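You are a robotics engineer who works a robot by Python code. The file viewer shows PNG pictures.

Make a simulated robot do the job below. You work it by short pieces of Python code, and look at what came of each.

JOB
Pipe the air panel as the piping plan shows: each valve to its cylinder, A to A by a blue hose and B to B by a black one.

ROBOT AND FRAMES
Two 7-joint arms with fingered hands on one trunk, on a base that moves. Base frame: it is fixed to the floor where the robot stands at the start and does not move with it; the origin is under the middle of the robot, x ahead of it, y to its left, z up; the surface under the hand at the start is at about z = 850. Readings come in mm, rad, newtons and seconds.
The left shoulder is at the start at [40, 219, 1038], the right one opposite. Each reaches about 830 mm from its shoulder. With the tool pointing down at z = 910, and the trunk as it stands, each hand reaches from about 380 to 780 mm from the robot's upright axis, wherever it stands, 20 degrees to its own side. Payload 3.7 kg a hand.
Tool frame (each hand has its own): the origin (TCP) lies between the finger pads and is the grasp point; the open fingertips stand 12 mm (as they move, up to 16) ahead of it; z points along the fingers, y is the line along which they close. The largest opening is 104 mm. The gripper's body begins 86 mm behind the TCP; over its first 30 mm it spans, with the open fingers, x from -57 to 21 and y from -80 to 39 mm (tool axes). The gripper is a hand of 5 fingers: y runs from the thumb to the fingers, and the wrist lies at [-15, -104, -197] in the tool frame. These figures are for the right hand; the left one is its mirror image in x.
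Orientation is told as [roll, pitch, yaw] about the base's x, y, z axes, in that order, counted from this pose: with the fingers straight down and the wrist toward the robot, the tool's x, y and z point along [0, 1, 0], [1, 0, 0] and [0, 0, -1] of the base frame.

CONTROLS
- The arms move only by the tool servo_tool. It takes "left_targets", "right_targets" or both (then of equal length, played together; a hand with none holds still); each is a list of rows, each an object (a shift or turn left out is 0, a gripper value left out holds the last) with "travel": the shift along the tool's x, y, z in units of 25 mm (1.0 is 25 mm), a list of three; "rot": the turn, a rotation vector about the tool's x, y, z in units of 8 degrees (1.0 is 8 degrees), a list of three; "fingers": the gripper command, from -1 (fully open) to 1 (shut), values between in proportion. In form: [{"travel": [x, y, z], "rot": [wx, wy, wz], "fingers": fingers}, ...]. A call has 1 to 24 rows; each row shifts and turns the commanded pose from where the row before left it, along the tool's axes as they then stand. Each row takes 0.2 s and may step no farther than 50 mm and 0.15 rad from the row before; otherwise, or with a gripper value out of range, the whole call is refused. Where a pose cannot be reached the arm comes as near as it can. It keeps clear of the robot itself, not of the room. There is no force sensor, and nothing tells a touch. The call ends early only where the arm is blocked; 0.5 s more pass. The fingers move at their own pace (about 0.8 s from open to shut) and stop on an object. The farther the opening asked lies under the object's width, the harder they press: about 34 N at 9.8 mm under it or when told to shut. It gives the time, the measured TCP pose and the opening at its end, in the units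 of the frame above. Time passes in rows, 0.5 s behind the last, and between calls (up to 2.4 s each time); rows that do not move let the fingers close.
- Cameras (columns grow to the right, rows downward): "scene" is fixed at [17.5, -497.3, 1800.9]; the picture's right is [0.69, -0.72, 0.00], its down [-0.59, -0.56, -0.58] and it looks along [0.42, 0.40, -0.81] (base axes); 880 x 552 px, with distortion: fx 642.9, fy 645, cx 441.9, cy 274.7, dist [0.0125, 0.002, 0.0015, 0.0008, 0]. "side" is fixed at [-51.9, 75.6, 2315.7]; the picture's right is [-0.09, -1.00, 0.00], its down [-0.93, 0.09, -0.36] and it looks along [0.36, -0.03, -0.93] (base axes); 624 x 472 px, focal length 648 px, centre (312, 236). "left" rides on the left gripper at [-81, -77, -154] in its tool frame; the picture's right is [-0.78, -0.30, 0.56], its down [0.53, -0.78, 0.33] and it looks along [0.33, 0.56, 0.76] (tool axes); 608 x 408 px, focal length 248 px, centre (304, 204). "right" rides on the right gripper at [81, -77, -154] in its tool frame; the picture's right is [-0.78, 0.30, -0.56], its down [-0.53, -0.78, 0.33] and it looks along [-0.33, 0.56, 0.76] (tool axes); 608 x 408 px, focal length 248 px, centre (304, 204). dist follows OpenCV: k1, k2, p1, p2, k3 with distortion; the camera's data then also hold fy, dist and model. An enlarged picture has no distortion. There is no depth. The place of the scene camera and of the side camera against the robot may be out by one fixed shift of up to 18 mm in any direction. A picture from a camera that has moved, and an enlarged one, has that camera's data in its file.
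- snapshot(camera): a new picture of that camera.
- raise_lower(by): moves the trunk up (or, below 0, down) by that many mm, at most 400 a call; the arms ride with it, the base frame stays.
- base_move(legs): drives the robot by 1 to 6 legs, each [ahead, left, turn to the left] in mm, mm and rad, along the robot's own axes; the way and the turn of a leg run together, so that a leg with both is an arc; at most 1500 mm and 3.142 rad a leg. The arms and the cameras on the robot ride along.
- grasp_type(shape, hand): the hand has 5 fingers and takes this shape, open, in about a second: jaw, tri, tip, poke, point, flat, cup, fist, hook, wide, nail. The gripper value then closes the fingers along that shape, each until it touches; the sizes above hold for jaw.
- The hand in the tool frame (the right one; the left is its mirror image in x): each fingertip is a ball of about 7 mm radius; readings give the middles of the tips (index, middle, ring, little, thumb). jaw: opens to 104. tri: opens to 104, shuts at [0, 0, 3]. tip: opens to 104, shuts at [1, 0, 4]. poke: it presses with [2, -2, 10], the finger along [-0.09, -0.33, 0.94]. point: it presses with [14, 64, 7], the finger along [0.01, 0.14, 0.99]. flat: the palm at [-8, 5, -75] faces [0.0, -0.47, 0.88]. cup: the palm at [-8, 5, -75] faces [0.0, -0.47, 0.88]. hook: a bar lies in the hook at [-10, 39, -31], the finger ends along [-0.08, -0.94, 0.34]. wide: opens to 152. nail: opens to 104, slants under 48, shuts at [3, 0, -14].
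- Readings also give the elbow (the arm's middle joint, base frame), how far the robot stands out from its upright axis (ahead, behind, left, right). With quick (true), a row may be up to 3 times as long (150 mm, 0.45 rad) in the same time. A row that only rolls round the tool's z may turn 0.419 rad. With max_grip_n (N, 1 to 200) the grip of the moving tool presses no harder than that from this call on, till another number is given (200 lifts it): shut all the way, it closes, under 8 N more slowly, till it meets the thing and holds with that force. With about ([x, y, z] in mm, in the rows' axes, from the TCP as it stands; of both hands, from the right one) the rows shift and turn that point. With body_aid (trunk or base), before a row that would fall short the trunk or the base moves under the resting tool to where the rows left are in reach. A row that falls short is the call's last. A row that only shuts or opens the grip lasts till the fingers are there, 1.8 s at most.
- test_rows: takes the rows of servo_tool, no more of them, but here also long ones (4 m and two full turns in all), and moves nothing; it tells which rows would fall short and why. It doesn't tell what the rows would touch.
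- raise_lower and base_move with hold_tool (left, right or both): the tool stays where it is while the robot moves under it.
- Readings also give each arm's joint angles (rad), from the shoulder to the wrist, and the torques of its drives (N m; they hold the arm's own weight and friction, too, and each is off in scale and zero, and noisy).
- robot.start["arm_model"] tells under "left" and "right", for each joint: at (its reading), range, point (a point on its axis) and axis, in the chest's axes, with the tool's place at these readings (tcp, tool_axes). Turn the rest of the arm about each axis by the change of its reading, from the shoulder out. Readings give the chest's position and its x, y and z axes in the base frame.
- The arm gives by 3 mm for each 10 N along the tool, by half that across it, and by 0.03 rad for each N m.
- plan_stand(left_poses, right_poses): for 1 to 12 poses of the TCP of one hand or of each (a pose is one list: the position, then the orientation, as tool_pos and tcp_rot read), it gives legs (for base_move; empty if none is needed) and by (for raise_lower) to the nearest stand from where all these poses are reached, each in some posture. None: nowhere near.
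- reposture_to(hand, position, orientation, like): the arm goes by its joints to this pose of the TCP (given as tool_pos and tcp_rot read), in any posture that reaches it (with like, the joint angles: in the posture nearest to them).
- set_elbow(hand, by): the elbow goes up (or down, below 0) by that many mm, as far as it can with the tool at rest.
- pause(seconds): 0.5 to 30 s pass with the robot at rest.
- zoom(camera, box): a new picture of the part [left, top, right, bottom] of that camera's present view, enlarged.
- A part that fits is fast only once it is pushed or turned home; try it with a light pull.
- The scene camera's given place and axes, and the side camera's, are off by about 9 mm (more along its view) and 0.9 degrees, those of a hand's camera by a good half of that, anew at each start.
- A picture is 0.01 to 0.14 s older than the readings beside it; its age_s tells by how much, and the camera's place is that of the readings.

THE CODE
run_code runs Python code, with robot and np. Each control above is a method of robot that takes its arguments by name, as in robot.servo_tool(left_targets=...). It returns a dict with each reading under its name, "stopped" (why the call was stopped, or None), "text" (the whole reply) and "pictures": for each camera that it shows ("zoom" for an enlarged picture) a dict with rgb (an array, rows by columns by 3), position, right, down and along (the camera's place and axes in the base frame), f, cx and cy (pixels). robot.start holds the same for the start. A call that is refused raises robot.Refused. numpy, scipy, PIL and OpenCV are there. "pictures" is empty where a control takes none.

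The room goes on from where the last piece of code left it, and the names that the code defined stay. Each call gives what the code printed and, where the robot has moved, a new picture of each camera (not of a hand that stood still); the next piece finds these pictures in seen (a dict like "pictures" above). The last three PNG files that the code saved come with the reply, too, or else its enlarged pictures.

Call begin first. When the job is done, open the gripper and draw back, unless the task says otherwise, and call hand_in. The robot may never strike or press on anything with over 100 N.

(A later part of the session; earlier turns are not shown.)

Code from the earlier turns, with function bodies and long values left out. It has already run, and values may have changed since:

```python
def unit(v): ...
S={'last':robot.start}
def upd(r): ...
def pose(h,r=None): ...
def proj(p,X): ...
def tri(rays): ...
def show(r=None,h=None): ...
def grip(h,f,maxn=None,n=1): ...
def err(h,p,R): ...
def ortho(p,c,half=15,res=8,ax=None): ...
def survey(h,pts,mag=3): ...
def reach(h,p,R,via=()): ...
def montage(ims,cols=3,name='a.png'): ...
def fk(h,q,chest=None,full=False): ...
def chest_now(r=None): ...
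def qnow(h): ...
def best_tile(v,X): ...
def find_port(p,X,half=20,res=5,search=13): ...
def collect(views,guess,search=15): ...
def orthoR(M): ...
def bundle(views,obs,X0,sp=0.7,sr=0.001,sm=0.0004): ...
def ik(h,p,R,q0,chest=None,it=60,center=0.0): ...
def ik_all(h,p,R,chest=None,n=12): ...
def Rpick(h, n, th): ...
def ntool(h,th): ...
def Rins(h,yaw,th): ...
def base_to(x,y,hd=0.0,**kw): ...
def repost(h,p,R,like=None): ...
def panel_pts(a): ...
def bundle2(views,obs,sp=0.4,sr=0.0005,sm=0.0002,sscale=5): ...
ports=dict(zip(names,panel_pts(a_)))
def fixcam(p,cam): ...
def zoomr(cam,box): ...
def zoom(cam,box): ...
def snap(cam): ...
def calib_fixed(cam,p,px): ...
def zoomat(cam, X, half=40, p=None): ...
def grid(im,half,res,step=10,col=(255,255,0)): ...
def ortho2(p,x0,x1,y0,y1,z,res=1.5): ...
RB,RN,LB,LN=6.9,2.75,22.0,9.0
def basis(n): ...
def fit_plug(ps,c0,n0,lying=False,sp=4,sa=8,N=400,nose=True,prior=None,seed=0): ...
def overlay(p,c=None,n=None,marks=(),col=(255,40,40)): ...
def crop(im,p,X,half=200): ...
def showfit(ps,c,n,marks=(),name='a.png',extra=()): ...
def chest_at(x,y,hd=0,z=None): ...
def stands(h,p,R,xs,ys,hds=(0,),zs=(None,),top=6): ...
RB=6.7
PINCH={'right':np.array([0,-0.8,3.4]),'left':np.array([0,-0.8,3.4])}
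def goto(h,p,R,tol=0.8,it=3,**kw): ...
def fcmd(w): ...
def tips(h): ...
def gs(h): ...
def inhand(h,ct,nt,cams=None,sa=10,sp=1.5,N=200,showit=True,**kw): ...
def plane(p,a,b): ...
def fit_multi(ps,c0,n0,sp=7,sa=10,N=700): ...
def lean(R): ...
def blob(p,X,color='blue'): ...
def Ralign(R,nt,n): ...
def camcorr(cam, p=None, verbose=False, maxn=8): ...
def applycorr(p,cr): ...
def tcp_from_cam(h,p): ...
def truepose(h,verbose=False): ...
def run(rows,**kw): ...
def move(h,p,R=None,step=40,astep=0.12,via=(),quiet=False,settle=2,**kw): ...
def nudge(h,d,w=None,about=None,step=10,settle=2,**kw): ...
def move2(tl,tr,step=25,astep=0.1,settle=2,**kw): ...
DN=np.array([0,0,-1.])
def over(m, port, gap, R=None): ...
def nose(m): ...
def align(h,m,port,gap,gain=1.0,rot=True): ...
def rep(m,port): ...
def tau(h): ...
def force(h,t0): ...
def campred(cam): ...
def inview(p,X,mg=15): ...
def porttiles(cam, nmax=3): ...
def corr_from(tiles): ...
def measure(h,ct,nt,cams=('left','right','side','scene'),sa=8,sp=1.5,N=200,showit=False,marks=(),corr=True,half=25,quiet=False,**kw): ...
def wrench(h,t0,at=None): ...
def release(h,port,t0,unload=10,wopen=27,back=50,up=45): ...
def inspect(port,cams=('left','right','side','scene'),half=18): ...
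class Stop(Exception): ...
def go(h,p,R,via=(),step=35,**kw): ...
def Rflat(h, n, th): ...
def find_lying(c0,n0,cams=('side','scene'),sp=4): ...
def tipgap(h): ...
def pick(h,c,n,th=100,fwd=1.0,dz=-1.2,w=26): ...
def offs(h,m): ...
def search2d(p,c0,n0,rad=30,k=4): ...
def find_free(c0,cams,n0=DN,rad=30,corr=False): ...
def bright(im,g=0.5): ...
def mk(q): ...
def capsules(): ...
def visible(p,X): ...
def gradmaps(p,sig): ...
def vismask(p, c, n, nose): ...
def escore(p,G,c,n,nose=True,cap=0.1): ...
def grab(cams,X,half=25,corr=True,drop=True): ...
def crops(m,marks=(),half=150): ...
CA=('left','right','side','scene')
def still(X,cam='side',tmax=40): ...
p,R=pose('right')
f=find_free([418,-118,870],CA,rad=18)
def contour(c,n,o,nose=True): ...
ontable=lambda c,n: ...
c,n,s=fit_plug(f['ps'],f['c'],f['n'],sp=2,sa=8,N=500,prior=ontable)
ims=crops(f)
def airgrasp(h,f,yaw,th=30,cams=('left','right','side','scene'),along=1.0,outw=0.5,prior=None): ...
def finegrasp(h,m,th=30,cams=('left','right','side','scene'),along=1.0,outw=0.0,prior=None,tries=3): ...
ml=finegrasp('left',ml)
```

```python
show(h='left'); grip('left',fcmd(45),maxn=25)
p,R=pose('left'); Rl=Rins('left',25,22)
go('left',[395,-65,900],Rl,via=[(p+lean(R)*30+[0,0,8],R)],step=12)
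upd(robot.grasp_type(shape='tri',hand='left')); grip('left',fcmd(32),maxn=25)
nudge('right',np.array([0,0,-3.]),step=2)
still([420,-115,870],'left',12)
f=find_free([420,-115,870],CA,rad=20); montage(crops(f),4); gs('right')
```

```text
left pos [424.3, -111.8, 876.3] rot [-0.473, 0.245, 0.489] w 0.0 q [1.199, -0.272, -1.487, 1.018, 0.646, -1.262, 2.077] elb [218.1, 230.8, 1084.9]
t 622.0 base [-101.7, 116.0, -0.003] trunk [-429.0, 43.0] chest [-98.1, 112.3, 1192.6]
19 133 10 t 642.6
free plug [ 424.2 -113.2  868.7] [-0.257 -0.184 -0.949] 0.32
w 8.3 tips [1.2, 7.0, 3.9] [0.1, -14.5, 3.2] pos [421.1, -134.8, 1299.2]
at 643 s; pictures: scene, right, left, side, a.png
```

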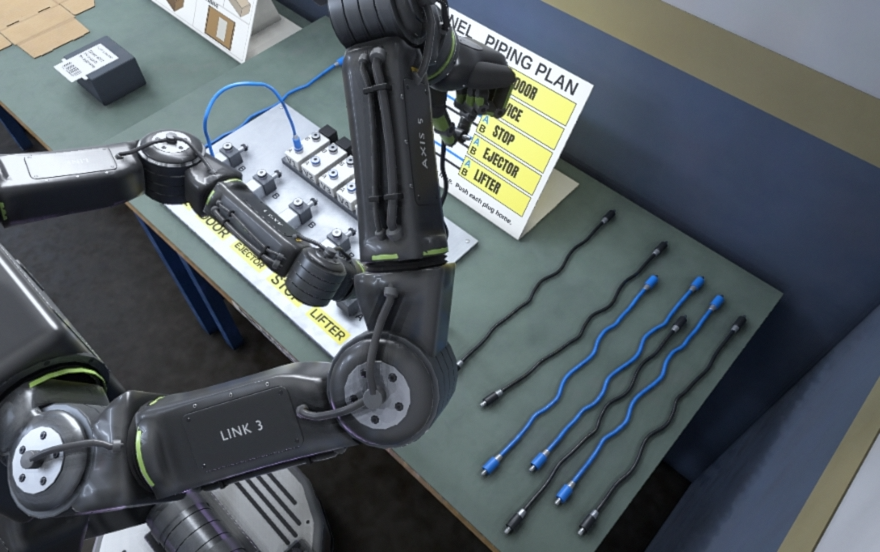

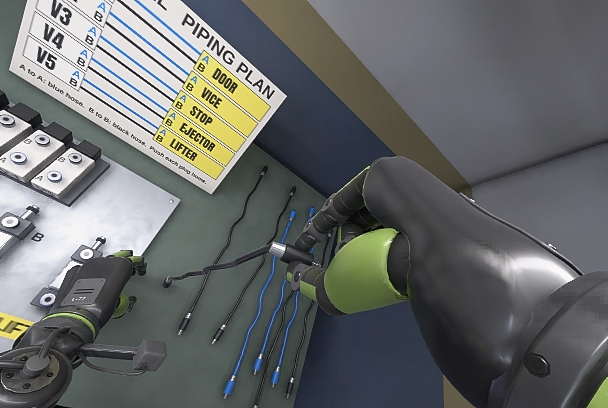

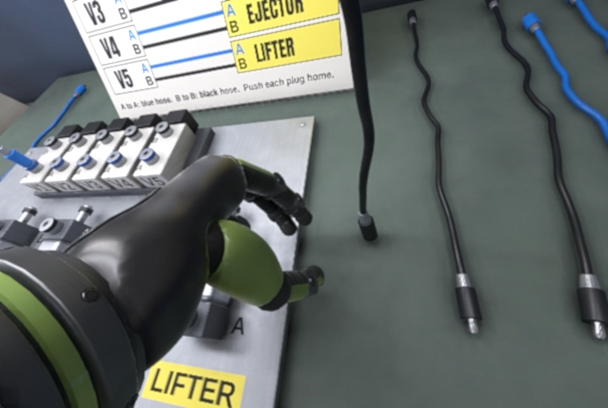

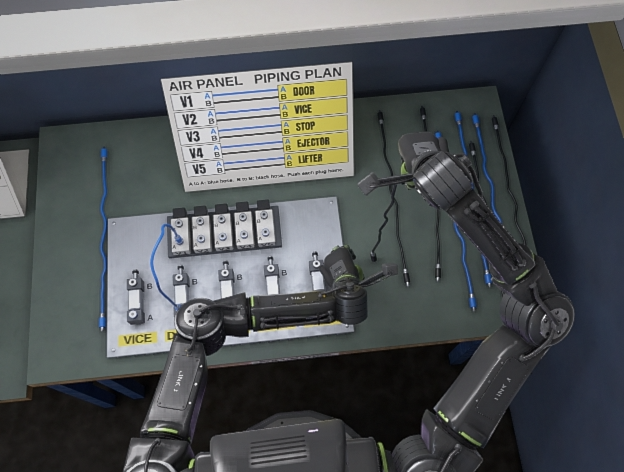

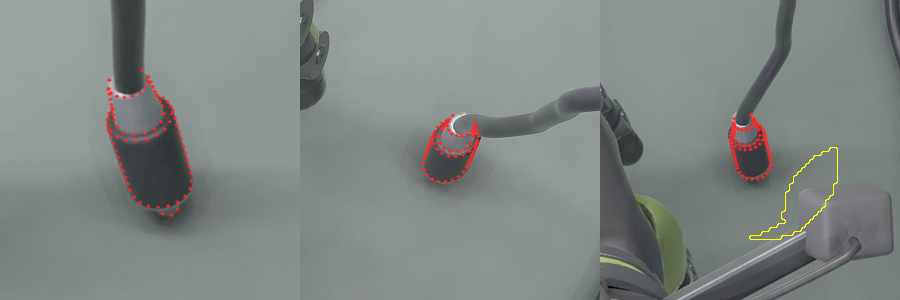

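```python
def trigrasp(h,f,yaw,th=22,cams=('left','right','side','scene'),along=3.0):
    nt=ntool(h,th); out=unit(np.cross([0,1,0],nt))*(1 if h=='right' else -1)
    R=Ralign(Rins(h,yaw,th),nt,unit(f['n']+DN)); tg=np.array([0,0.5,3.5])+along*nt+0.5*out
    pp=f['c']-R@tg; go(h,pp,R,via=[(pp+lean(R)*20+[0,0,8],R)],step=12)
    for k in range(2):
        p,R=pose(h); m=measure(h,R.T@(f['c']-p),R.T@f['n'],cams=cams,corr=False,sp=2,sa=7,N=350); f=m; d=m['ct']-tg
        if m['each'][0]<0.25: montage(crops(m),4); raise Stop('poor fit before closing')
        if abs(d@nt)<2 and abs(d@out)<1.2 and abs(d[1])<2: break
        nudge(h,m['R']@d,settle=3)
    grip(h,fcmd(17),maxn=5); grip(h,1,maxn=5); grip(h,1,maxn=7); grip(h,1,maxn=12,n=2)
    m=measure(h,tg,nt,cams=cams,corr=False,sp=2,sa=8,N=400); print(np.array(S['last'][h+'_fingertips'])[[0,1,4]].tolist(),S['last'][h+'_grip_width']); return m
nudge('right',np.array([0,0,2.5]),step=1.5); upd(robot.pause(seconds=2))
f=find_free(f['c'],CA,unit(f['n']+DN),rad=12)
ml=trigrasp('left',f,25); montage(crops(f)+crops(ml),6)
```

```text
free plug [ 420.9 -117.9  863.8] [ 0.011  0.059 -0.998] 0.32
t 647.5 c [ 420.1 -115.1  862.4] n [-0.012 -0.048 -0.999] s [0.39, 0.2] np [0, 0] ct [5.4 2.  4.9] th 18.5 ny -0.04
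t 648.4 c [ 417.8 -116.6  868.9] n [ 0.006 -0.031 -1.   ] s [0.27, 0.26] np [0, 0] ct [-2.4 -3.   0.9] th 18.8 ny -0.02
t 653.4 c [ 416.4 -114.9  870.4] n [ 0.087 -0.125 -0.988] s [0.36, 0.25] np [0, 0] ct [2.9 1.  3.7] th 12.0 ny 0.01
[[-9.4, 3.9, 3.9], [8.2, 10.2, 3.8], [-0.7, -12.2, 2.6]] 5.6
at 653 s; pictures: scene, left, side, a.png
```

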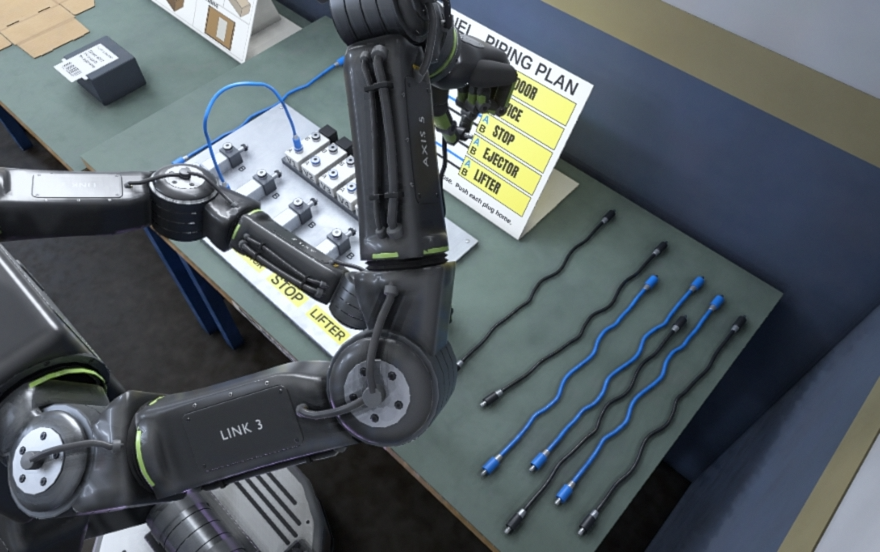

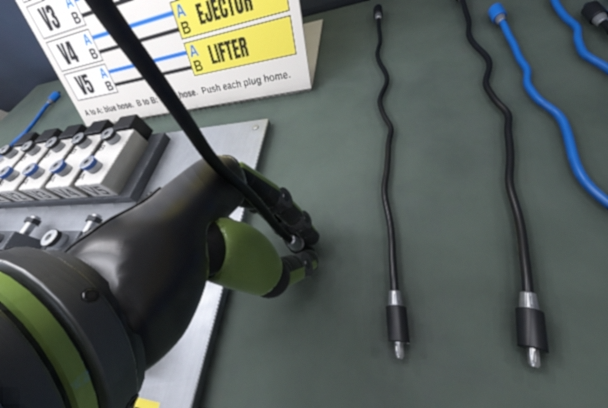

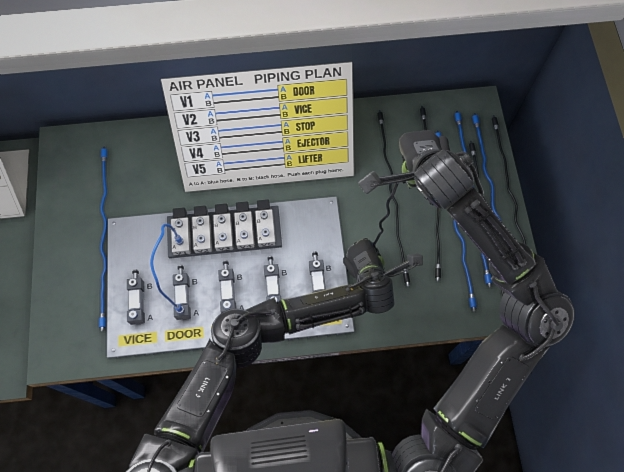

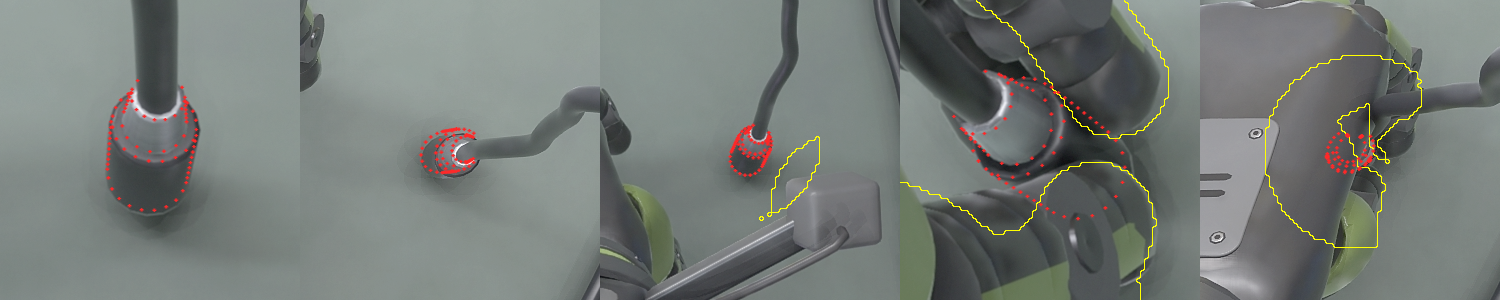

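```python
pl,Rl=pose('left'); pr,Rr=pose('right')
move2((pl+[0,20,60],Rins('left',20,14)),(pr+[0,0,15],Rr),step=15)
move2(([430,10,975],Rins('left',10,14)),([430,-230,1190],Rins('right',0,25)),step=18)
gs('right'); grip('right',1,maxn=8)
go('right',[430,-175,975],Rins('right',0,35),step=15); upd(robot.pause(seconds=2))
mr=measure('right',[1,-1,6],ntool('right',50),cams=CA,corr=False,sp=2,sa=18,N=600); offs('right',mr)
grip('right',1,maxn=20)
ml=measure('left',ml['ct'],ml['nt'],cams=CA,corr=False,sp=2,sa=8,N=400); print(np.array(S['last']['left_fingertips'])[[0,1,4]].tolist())
montage(crops(mr)+crops(ml),4)
```

```text
move2 err [-0.2 -0.5  0. ] [ 0.6 -1.9 -2.6]
move2 err [ 2.2 -1.5  0.5] [1.4 1.9 1.2]
w 7.0 tips [2.8, 8.9, 3.7] [-0.2, -12.6, 2.6] pos [428.6, -231.9, 1188.8]
t 663.7 c [ 429.2 -170.2  972.4] n [ 0.011 -0.931 -0.366] s [0.26, 0.32, 0.24] np [0, 0] ct [ 2.6 -2.   5.9] th 103.0 ny 0.01
   plug vs pinch: along -2.2 outward 1.5 gap 24.3 w 8.6
t 664.3 c [429.9  13.1 968.3] n [-0.094 -0.082 -0.992] s [0.37, 0.32, 0.25] np [0, 0] ct [3.3 1.  5.6] th 10.3 ny -0.10
[[-9.4, 3.9, 3.9], [8.9, 10.0, 4.3], [-1.9, -10.7, 3.2]]
at 664 s; pictures: scene, right, left, side, a.png
```

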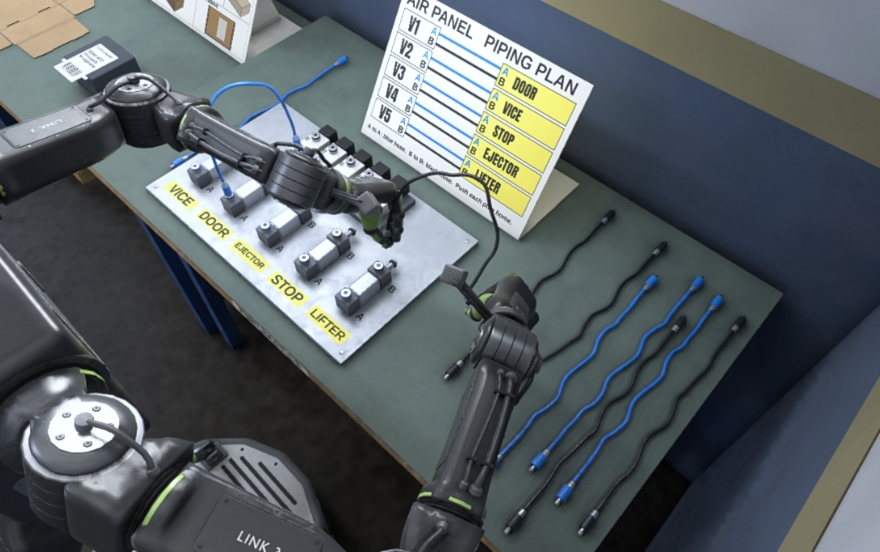

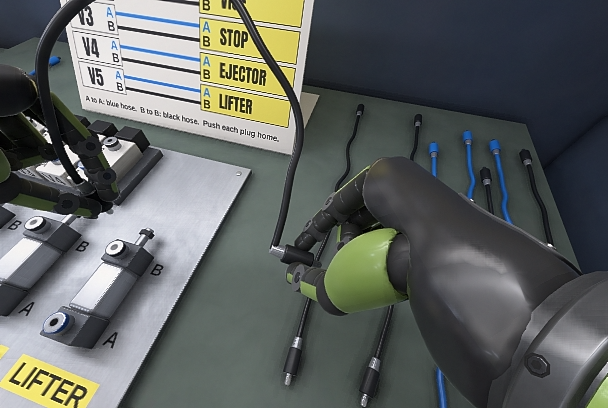

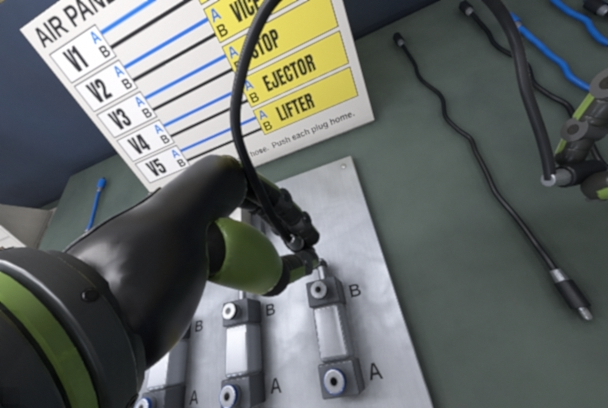

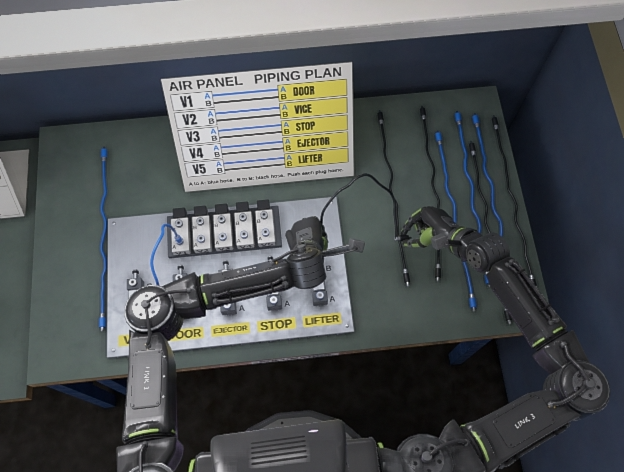

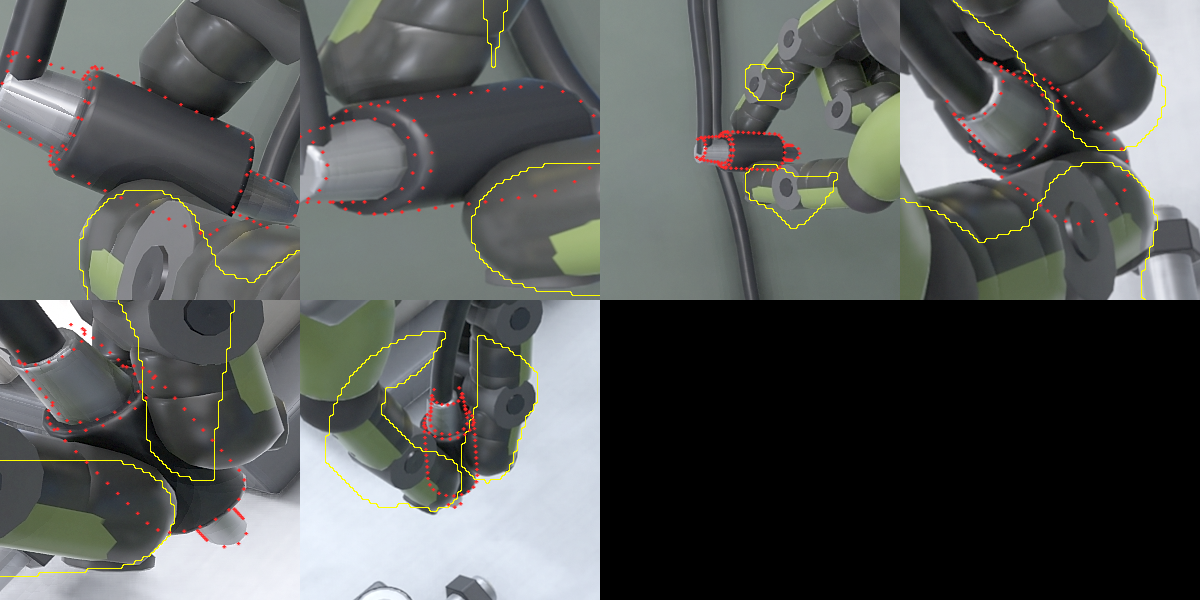

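```python
Rp=Rpick('right',[0,-1,0],43); pp=np.array([440,-226,857.])-Rp@PINCH['right']
move2(([500,60,1000],Rins('left',10,14)),(pp+[0,0,70],Rpick('right',[0,-1,0],80)),step=18)
go('right',pp+[0,0,26],Rp,step=12); grip('right',1,maxn=8)
goto('right',pp+[0,0,14],Rp,step=4,it=0); ims=[]
for dz in(6,1.5):
    goto('right',pp+[0,0,dz],Rp,step=2,it=0)
upd(robot.pause(seconds=1))
mr=measure('right',[1,-1,5],ntool('right',48),cams=CA,corr=False,sp=2,sa=12,N=500); offs('right',mr); ims+=crops(mr)
montage(ims,4)
```

```text
move2 err [-1.   1.6 -0.4] [ 1.6   -0.713 -0.081]
goto right err [-0.3    1.587 -0.981] [-0.075  0.172  0.114]
goto right err [ 0.1   -0.813  1.219] [-0.075  0.172  0.114]
goto right err [-0.6    0.087 -1.281] [ 0.041 -0.344 -0.344]
t 675.3 c [ 439.  -227.9  860.2] n [ 0.025 -0.953  0.303] s [0.32, 0.31, 0.31] np [0, 0] ct [-0.4 -2.4  4.4] th 60.5 ny 0.02
   plug vs pinch: along 1.9 outward 1.0 gap 18.5 w 6.5
at 675 s; pictures: scene, right, left, side, a.png
```

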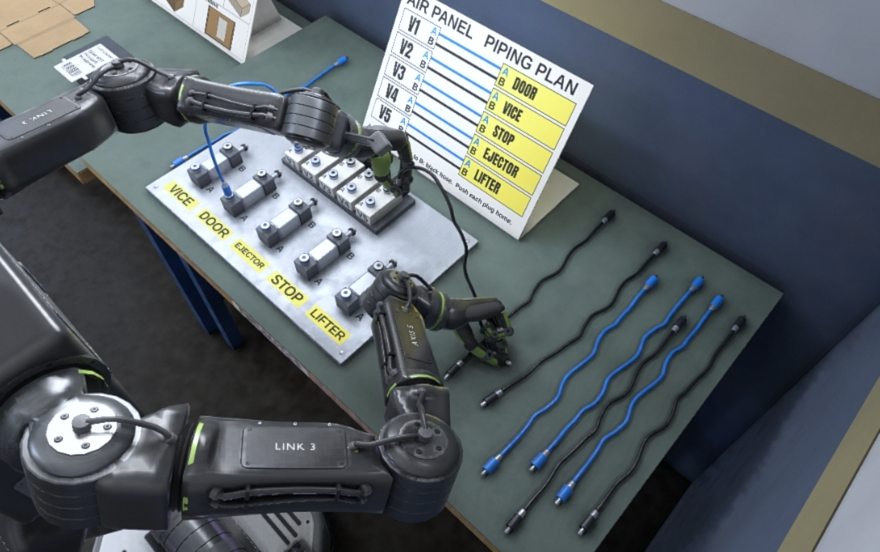

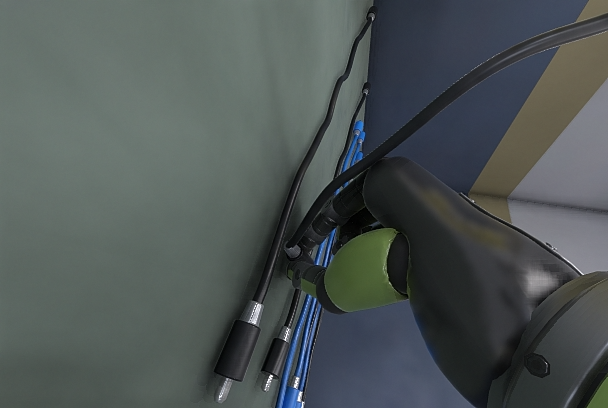

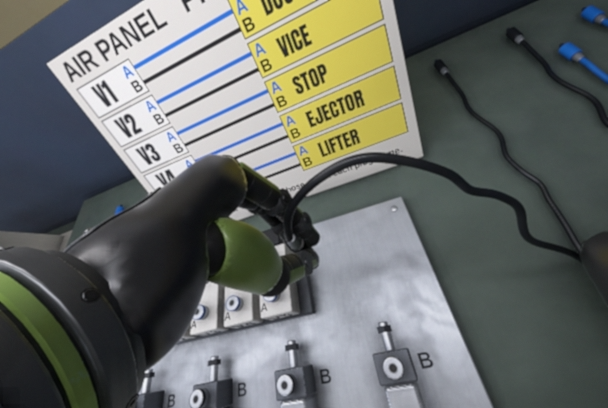

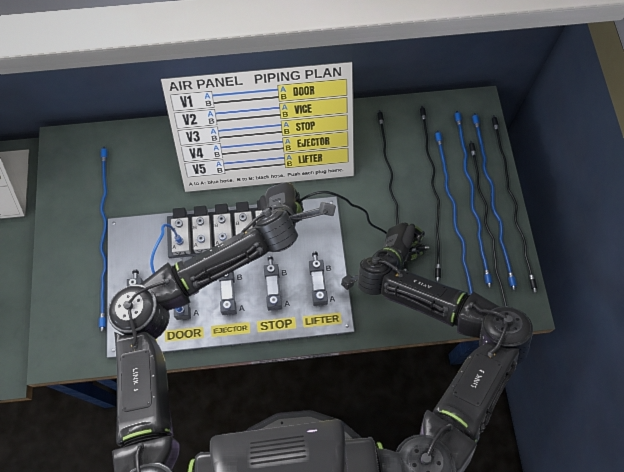

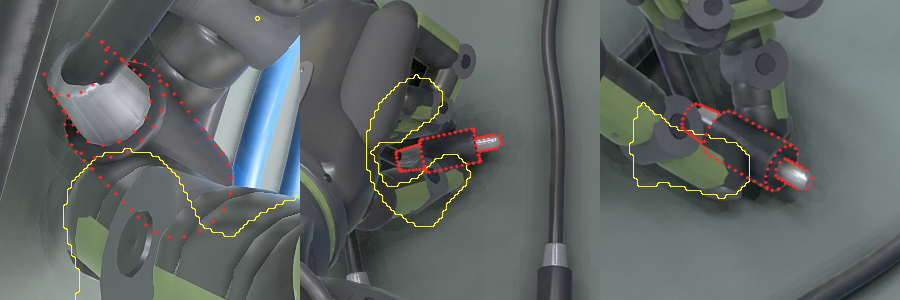

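```python
nudge('right',np.array([0,0,-5.]),step=2); upd(robot.pause(seconds=1)); grip('right',1,maxn=25)
mr=measure('right',mr['ct'],ntool('right',48),cams=CA,corr=False,sp=1.5,sa=8,N=300); offs('right',mr); ims=crops(mr)
nudge('right',np.array([0,0,40.]),step=10)
move2(([470,30,1000],Rins('left',10,14)),([440,-160,985],Rins('right',0,40)),step=18)
mr=measure('right',mr['ct'],mr['nt'],cams=CA,corr=False,sp=1.5,sa=10,N=300); offs('right',mr); ims+=crops(mr)
ml=measure('left',ml['ct'],ml['nt'],cams=CA,corr=False,sp=1.5,sa=8,N=400); print(np.array(S['last']['left_fingertips'])[[0,1,4]].tolist())
montage(ims+crops(ml),5)
```

```text
t 678.2 c [ 440.9 -228.3  859.8] n [ 0.071 -0.968  0.243] s [0.31, 0.3, 0.28] np [0, 0] ct [-2.4 -2.   4.7] th 56.6 ny 0.07
   plug vs pinch: along 3.5 outward 0.1 gap 13.9 w 3.3
move2 err [-3.  -1.7  0.4] [-0.7 -2.5 -0.2]
t 684.1 c [ 439.  -155.2  978.7] n [-0.09  -0.259 -0.962] s [0.3, 0.34] np [0, 0] ct [-1.  -2.   5.6] th 55.3 ny -0.09
   plug vs pinch: along 2.4 outward 0.6 gap 16.0 w 2.4
t 684.1 c [473.8  34.4 991.9] n [-0.154 -0.072 -0.986] s [0.35, 0.33, 0.23] np [0, 0] ct [3.9 0.7 6.4] th 11.1 ny -0.17
[[-9.0, 3.0, 3.3], [8.9, 10.0, 4.3], [-1.9, -10.7, 3.2]]
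at 684 s; pictures: scene, right, left, side, a.png
```

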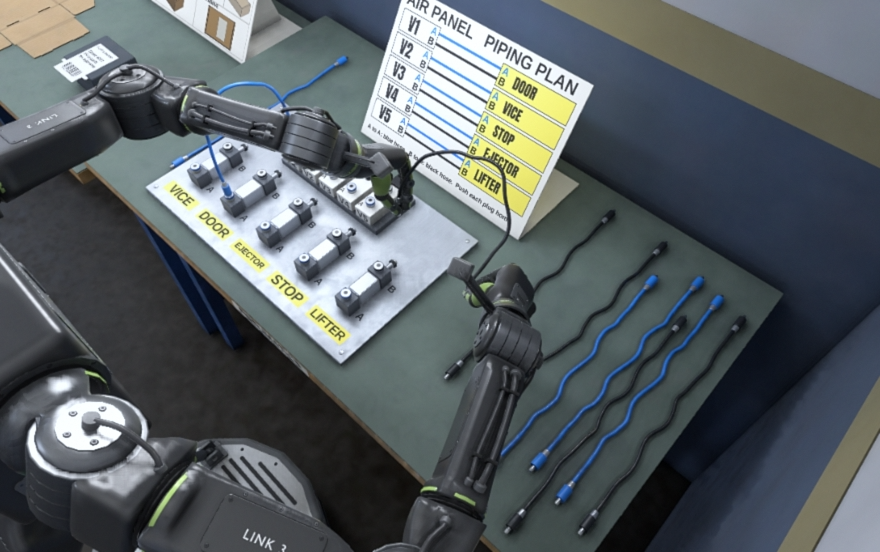

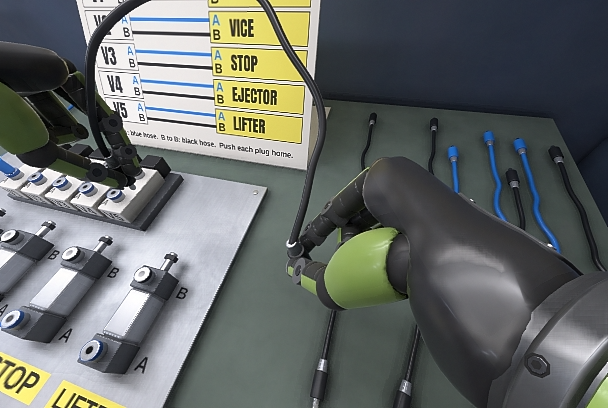

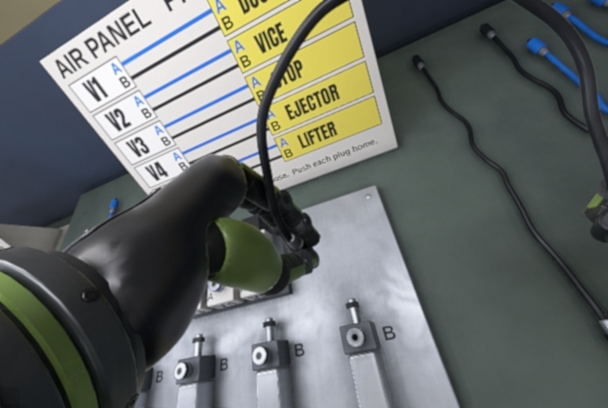

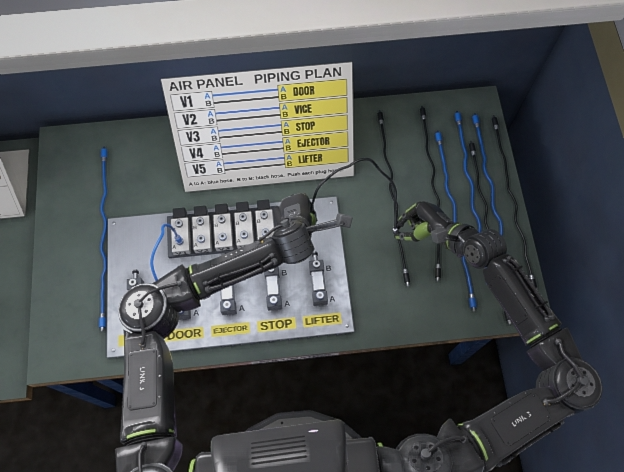

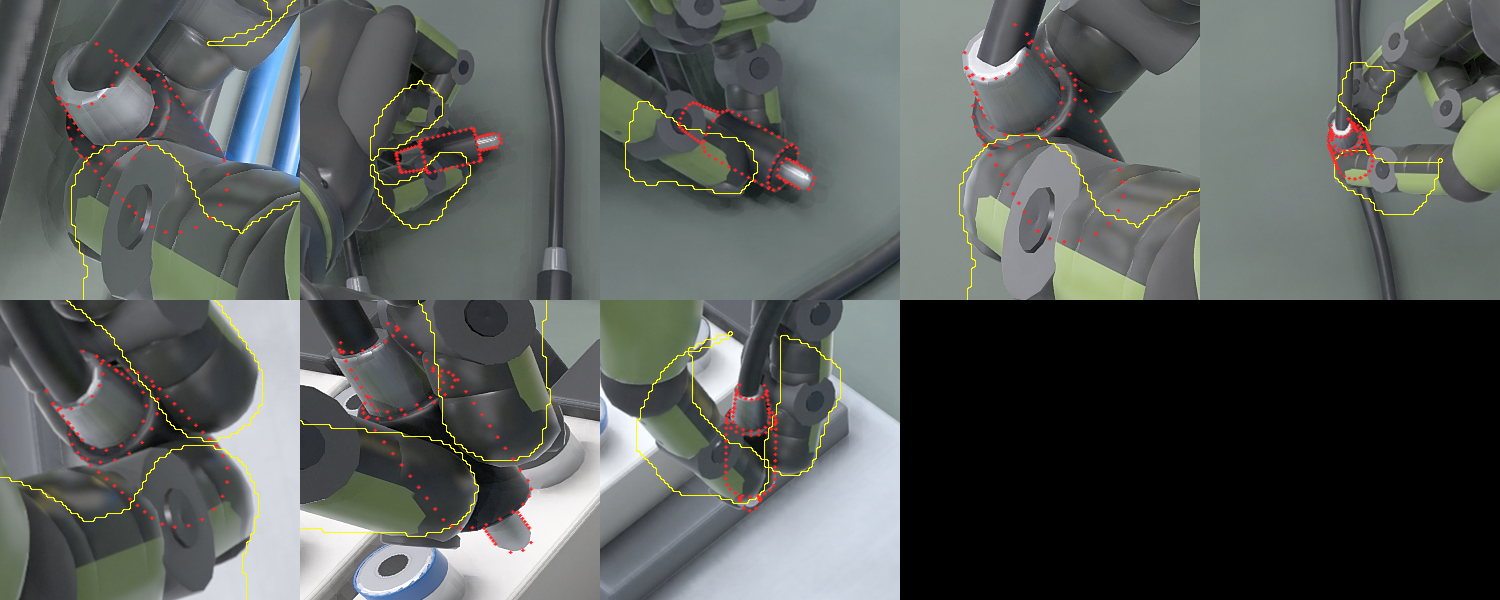

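```python
def ikm(h,p,R,ch):
    q,e,m,el=ik(h,p,R,qnow(h),ch,it=40,center=0.3); return (round(m,2) if e<2 else -1),el.round()
def Rfor(h,m,yaw): return Ralign(Rins(h,yaw,m['th']),m['nt'],DN)
for yaw in(-70,-90):
  for bx in(-60,0,30):
    for by in(250,330,400):
        ch=chest_at(bx,by)
        print(yaw,bx,by,ikm('left',ports['V1B']+[0,0,20],Rfor('left',ml,yaw),ch),ikm('left',ports['V1B']+[0,0,190],Rfor('left',ml,yaw),ch)[0],ikm('right',[440,170,980],Rins('right',-20,45),ch),ikm('right',ports['DOORB']+[0,0,20],Rins('right',15,50),ch)[0])
montage([np.zeros((8,8,3),np.uint8)])
```

```text
-70 -60 250 (0.67, array([ 259.,  564., 1070.])) 0.5 (0.35, array([ 140., -159.,  993.])) 0.73
-70 -60 330 (0.6, array([ 272.,  598., 1072.])) 0.58 (0.36, array([  96., -146., 1045.])) 0.65
-70 -60 400 (0.43, array([ 279.,  616., 1082.])) 0.43 (0.43, array([  58., -114., 1105.])) 0.65
-70 0 250 (0.77, array([ 285.,  619., 1052.])) 0.58 (0.14, array([ 170., -171.,  982.])) 0.51
-70 0 330 (0.78, array([ 307.,  654., 1051.])) 0.66 (0.14, array([ 118., -167., 1060.])) 0.43
-70 0 400 (0.63, array([ 323.,  674., 1056.])) 0.62 (0.22, array([  76., -131., 1152.])) 0.42
-70 30 250 (0.81, array([ 299.,  641., 1049.])) 0.62 (0.03, array([ 184., -174.,  976.])) 0.41
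-70 30 330 (0.86, array([ 326.,  675., 1048.])) 0.7 (0.04, array([ 130., -178., 1076.])) 0.33
-70 30 400 (0.69, array([ 346.,  696., 1050.])) 0.68 (0.13, array([  88., -135., 1182.])) 0.32
-90 -60 250 (-1, array([ 295.,  467., 1150.])) -1 (0.35, array([ 140., -159.,  993.])) 0.73
-90 -60 330 (-1, array([ 288.,  529., 1116.])) -1 (0.36, array([  96., -146., 1045.])) 0.65
-90 -60 400 (-1, array([ 283.,  534., 1154.])) -1 (0.43, array([  58., -114., 1105.])) 0.65
-90 0 250 (0.49, array([ 316.,  575., 1071.])) 0.33 (0.14, array([ 170., -171.,  982.])) 0.51
-90 0 330 (0.57, array([ 329.,  606., 1071.])) 0.41 (0.14, array([ 118., -167., 1060.])) 0.43
-90 0 400 (0.46, array([ 338.,  622., 1078.])) 0.45 (0.22, array([  76., -131., 1152.])) 0.42
-90 30 250 (0.55, array([ 329.,  603., 1061.])) 0.39 (0.03, array([ 184., -174.,  976.])) 0.41
-90 30 330 (0.62, array([ 348.,  634., 1059.])) 0.47 (0.04, array([ 130., -178., 1076.])) 0.33
-90 30 400 (0.55, array([ 360.,  651., 1063.])) 0.53 (0.13, array([  88., -135., 1182.])) 0.32
at 684 s; pictures: a.png
```

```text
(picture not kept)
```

```python
def snapm(ms,extra=(),cols=5): montage(sum([crops(m) for m in ms],[])+list(extra),cols)
pl,Rl=pose('left'); pr,Rr=pose('right')
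move2(([450,30,1110],Rins('left',-20,14)),([420,-160,1090],Rins('right',-10,45)),step=20)
base_to(-40,330)
ml['R']=pose('left')[1]; Rl=Rfor('left',ml,-80); tl=ports['V1B']+[0,0,45]-Rl@ml['ct']
move2((tl+[0,0,150],Rl),([480,150,1080],Rins('right',-15,48)),step=20)
move2((tl,Rl),([470,150,985],Rins('right',-15,48)),step=15)
ml=measure('left',ml['ct'],ml['nt'],cams=CA,sp=1.5,sa=6,N=300); rep(ml,'V1B'); snapm([ml]); gs('right')
```

```text
move2 err [ 1.   0.4 -1.7] [-0.2 -0.5 -1.1]
base [-39.7, 335.0, -0.003]
move2 err [-0.133  0.308  1.254] [0.1 0.7 0. ]
move2 err [ 2.767  0.408 -1.846] [-0.6 -1.5 -0.8]
t 694.8 c [533.5 336.4 959.6] n [-0.021 -0.043 -0.999] s [0.36, 0.26, 0.22] np [13, 6] ct [4.2 0.8 5.2] th 9.5 ny -0.13
   nose-port [-2.267 -0.662 27.428] tilt 2.7
w 0.8 tips [1.3, 6.5, 4.6] [1.5, -9.1, 2.7] pos [470.6, 151.5, 985.8]
at 695 s; pictures: scene, right, left, side, a.png
```

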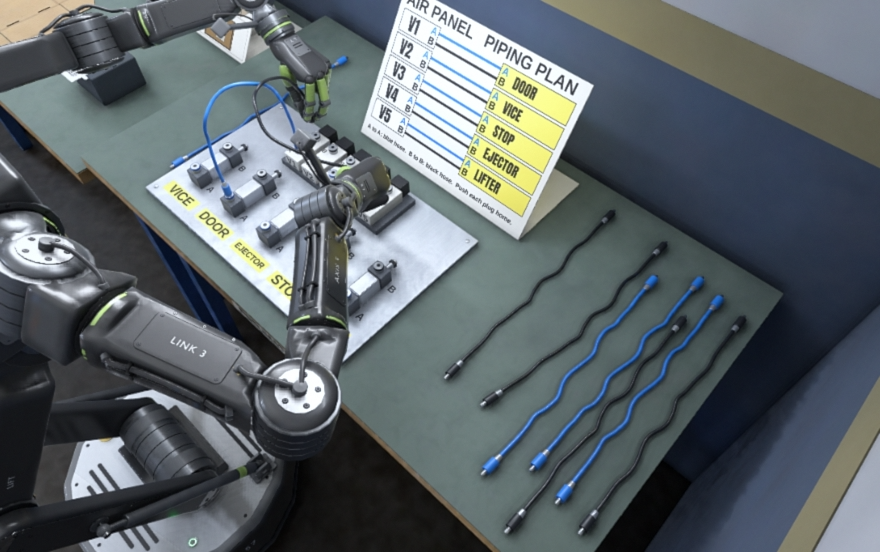

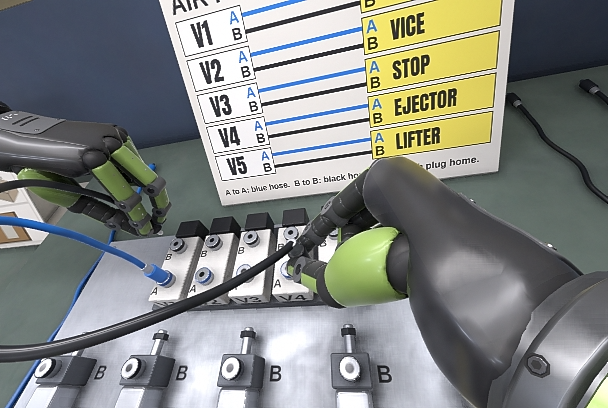

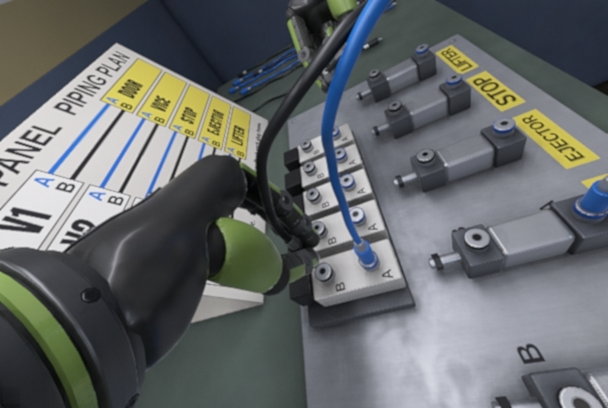

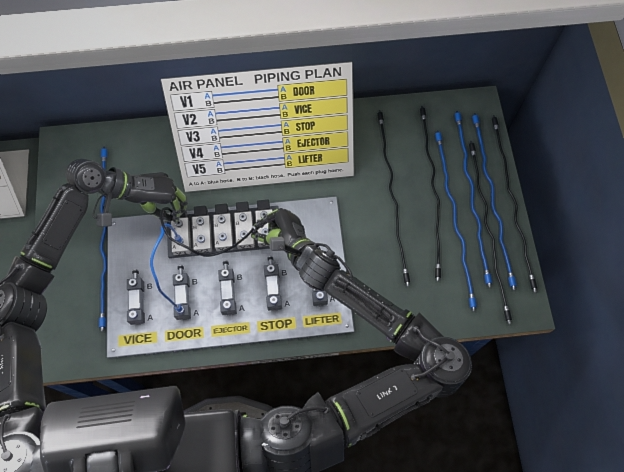

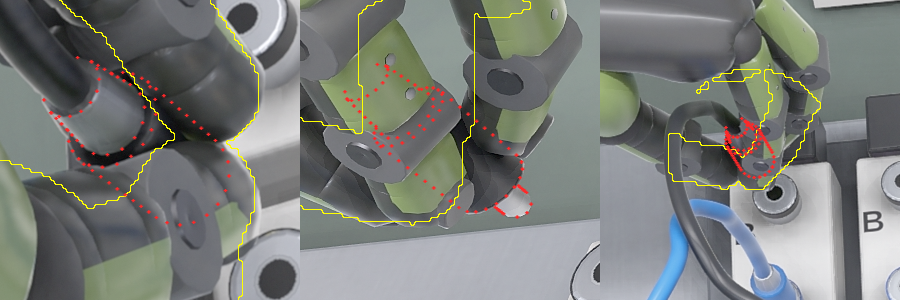

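```python
def keep(ct,nt,p,R,w=0.004):
    return lambda c,n: w*min(np.sum((R.T@(c-p)-ct)**2)/4,4)
def meas(h,m,port,nose=True,sp=1.2,sa=4,N=150):
    m2=measure(h,m['ct'],m['nt'],cams=CA,sp=sp,sa=sa,N=N,nose=nose,half=20,quiet=True)
    m2['e']=m2['c']+m2['n']*(LB/2+LN)-ports[port]; m2['tilt']=np.degrees(np.arccos(-m2['n'][2]))
    print(' nose',m2['e'].round(1),'tilt %.1f th %.0f'%(m2['tilt'],m2['th']),'ct',m2['ct'].round(1),'s',m2['each'],'hz %.1f'%(m2['p'][2]-ports[port][2]))
    if max(m2['each'])<0.22: snapm([m2]); raise Stop('poor fit')
    return m2
def approach(h,m,port,rot=True):
    align(h,m,port,8,rot=rot); m=meas(h,m,port)
    for k in range(4):
        align(h,m,port,2.5,gain=1.0 if k==0 else 0.8,rot=rot and m['tilt']>2.5); m=meas(h,m,port)
        if np.hypot(*m['e'][:2])<0.9 and m['tilt']<5: break
    return m
def enter(h,m,port):
    e=m['e']; nudge(h,np.array([-0.6*e[0],-0.6*e[1],-(e[2]-1.0)])); t0=tau(h); S['t0'+h]=t0
    nudge(h,np.array([0,0,-5.]),step=2.5); m=meas(h,m,port,nose=False); F=force(h,t0); print('  F',F.round(1))
    if m['e'][2]>-2.0:
        nudge(h,np.array([0,0,-3.]),step=2); m=meas(h,m,port,nose=False); F=force(h,t0); print('  F',F.round(1))
    if m['e'][2]>-1.7: S['m']=m; snapm([m]); raise Stop('did not enter')
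    return m
def press(h,m,port,G):
    t0=S['t0'+h]; grip(h,1,maxn=G); tot=0
    for d in(7,5,4,4,3):
        lat=np.clip((m['n'][:2]*18)*0.6,-1.5,1.5)
        nudge(h,np.array([lat[0],lat[1],-d]),step=3); tot+=d; m=meas(h,m,port,nose=False); F=force(h,t0); print('  F',F.round(1),'w',S['last'][h+'_grip_width'])
        if m['e'][2]<-7.4 and F[2]<-11.5: break
        if F[2]<-21: S['m']=m; snapm([m]); raise Stop('high force')
    else: S['m']=m; snapm([m]); raise Stop('not home')
    m['F']=F; return m
ml=approach('left',ml,'V1B'); i0=crops(ml)
ml=enter('left',ml,'V1B'); ml=press('left',ml,'V1B',15); montage(i0+crops(ml),6)
```

```text
nose [-0.4 -0.1  7.2] tilt 1.4 th 9 ct [4.2 0.9 5.2] s [0.36, 0.26, 0.21] hz 32.9
 nose [ 0.2 -0.8  2.4] tilt 2.3 th 8 ct [3.8 0.9 4.9] s [0.35, 0.24, 0.23] hz 27.7
 nose [-0.7 -0.6 -1.4] tilt 4.5 th 5 ct [3.7 1.6 4.5] s [0.33, 0.2, 0.23] hz 23.3
  F [-0.   0.4 -2.2]
 nose [-0.8 -1.5 -2.5] tilt 5.3 th 5 ct [3.4 2.1 4.1] s [0.34, 0.2, 0.22] hz 21.7
  F [-0.5  0.2 -4.3]
 nose [-1.9 -1.8 -7.2] tilt 4.4 th 5 ct [3.  2.1 5.4] s [0.22, 0.18, 0.25] hz 18.2
  F [-0.3 -1.  -9.6] w 2.4
 nose [ -3.1  -4.4 -13.2] tilt 8.3 th 2 ct [2.6 2.7 7.3] s [0.22, 0.23, 0.23] hz 13.8
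  F [  0.9  -2.  -10.5] w 2.5
 nose [ -3.6  -3.5 -14. ] tilt 7.2 th 3 ct [1.6 1.6 6.7] s [0.23, 0.24, 0.2] hz 12.5
  F [ -1.4  -3.7 -13.9] w 2.7
at 704 s; pictures: scene, left, side, a.png
```

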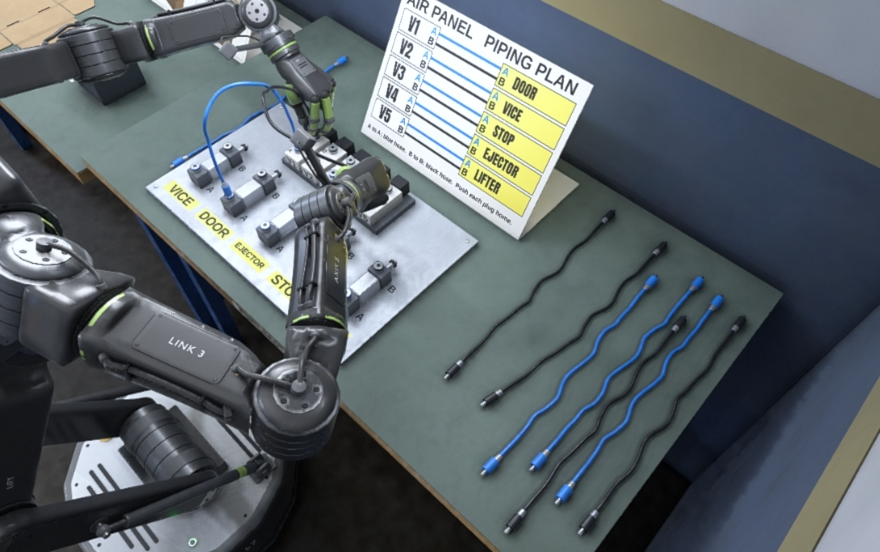

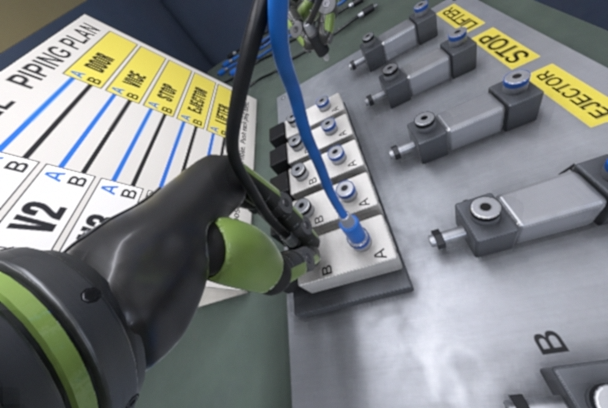

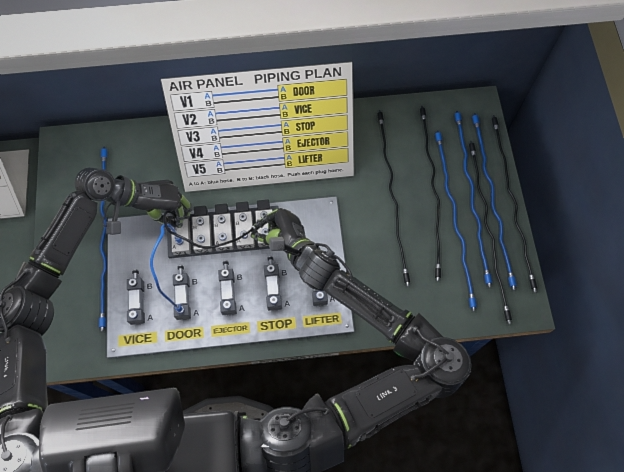

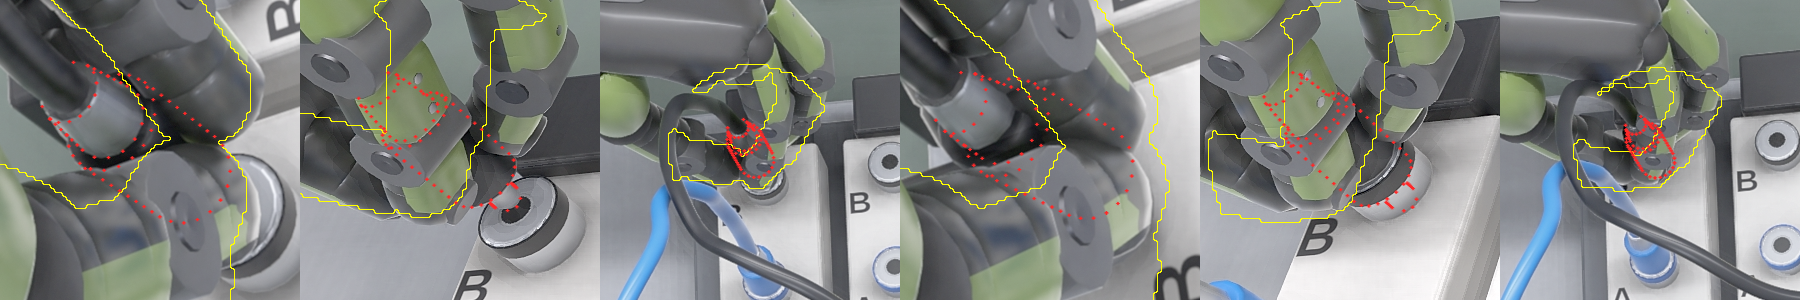

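```python
release('left','V1B',S['t0left'],unload=10,back=30,up=60)
montage([bright(i,0.7) for i in inspect('V1B')],4); gs('right')
```

```text
pull [-3.6 -0.7  4.5] hand z-port 15.6
V1B seat [-0.2  0.8 -0.3] [ 0.004 -0.047 -0.999] 0.48
w 0.9 tips [1.3, 6.5, 4.6] [0.9, -9.1, 2.6] pos [470.3, 152.2, 984.9]
at 709 s; pictures: scene, left, side, a.png
```

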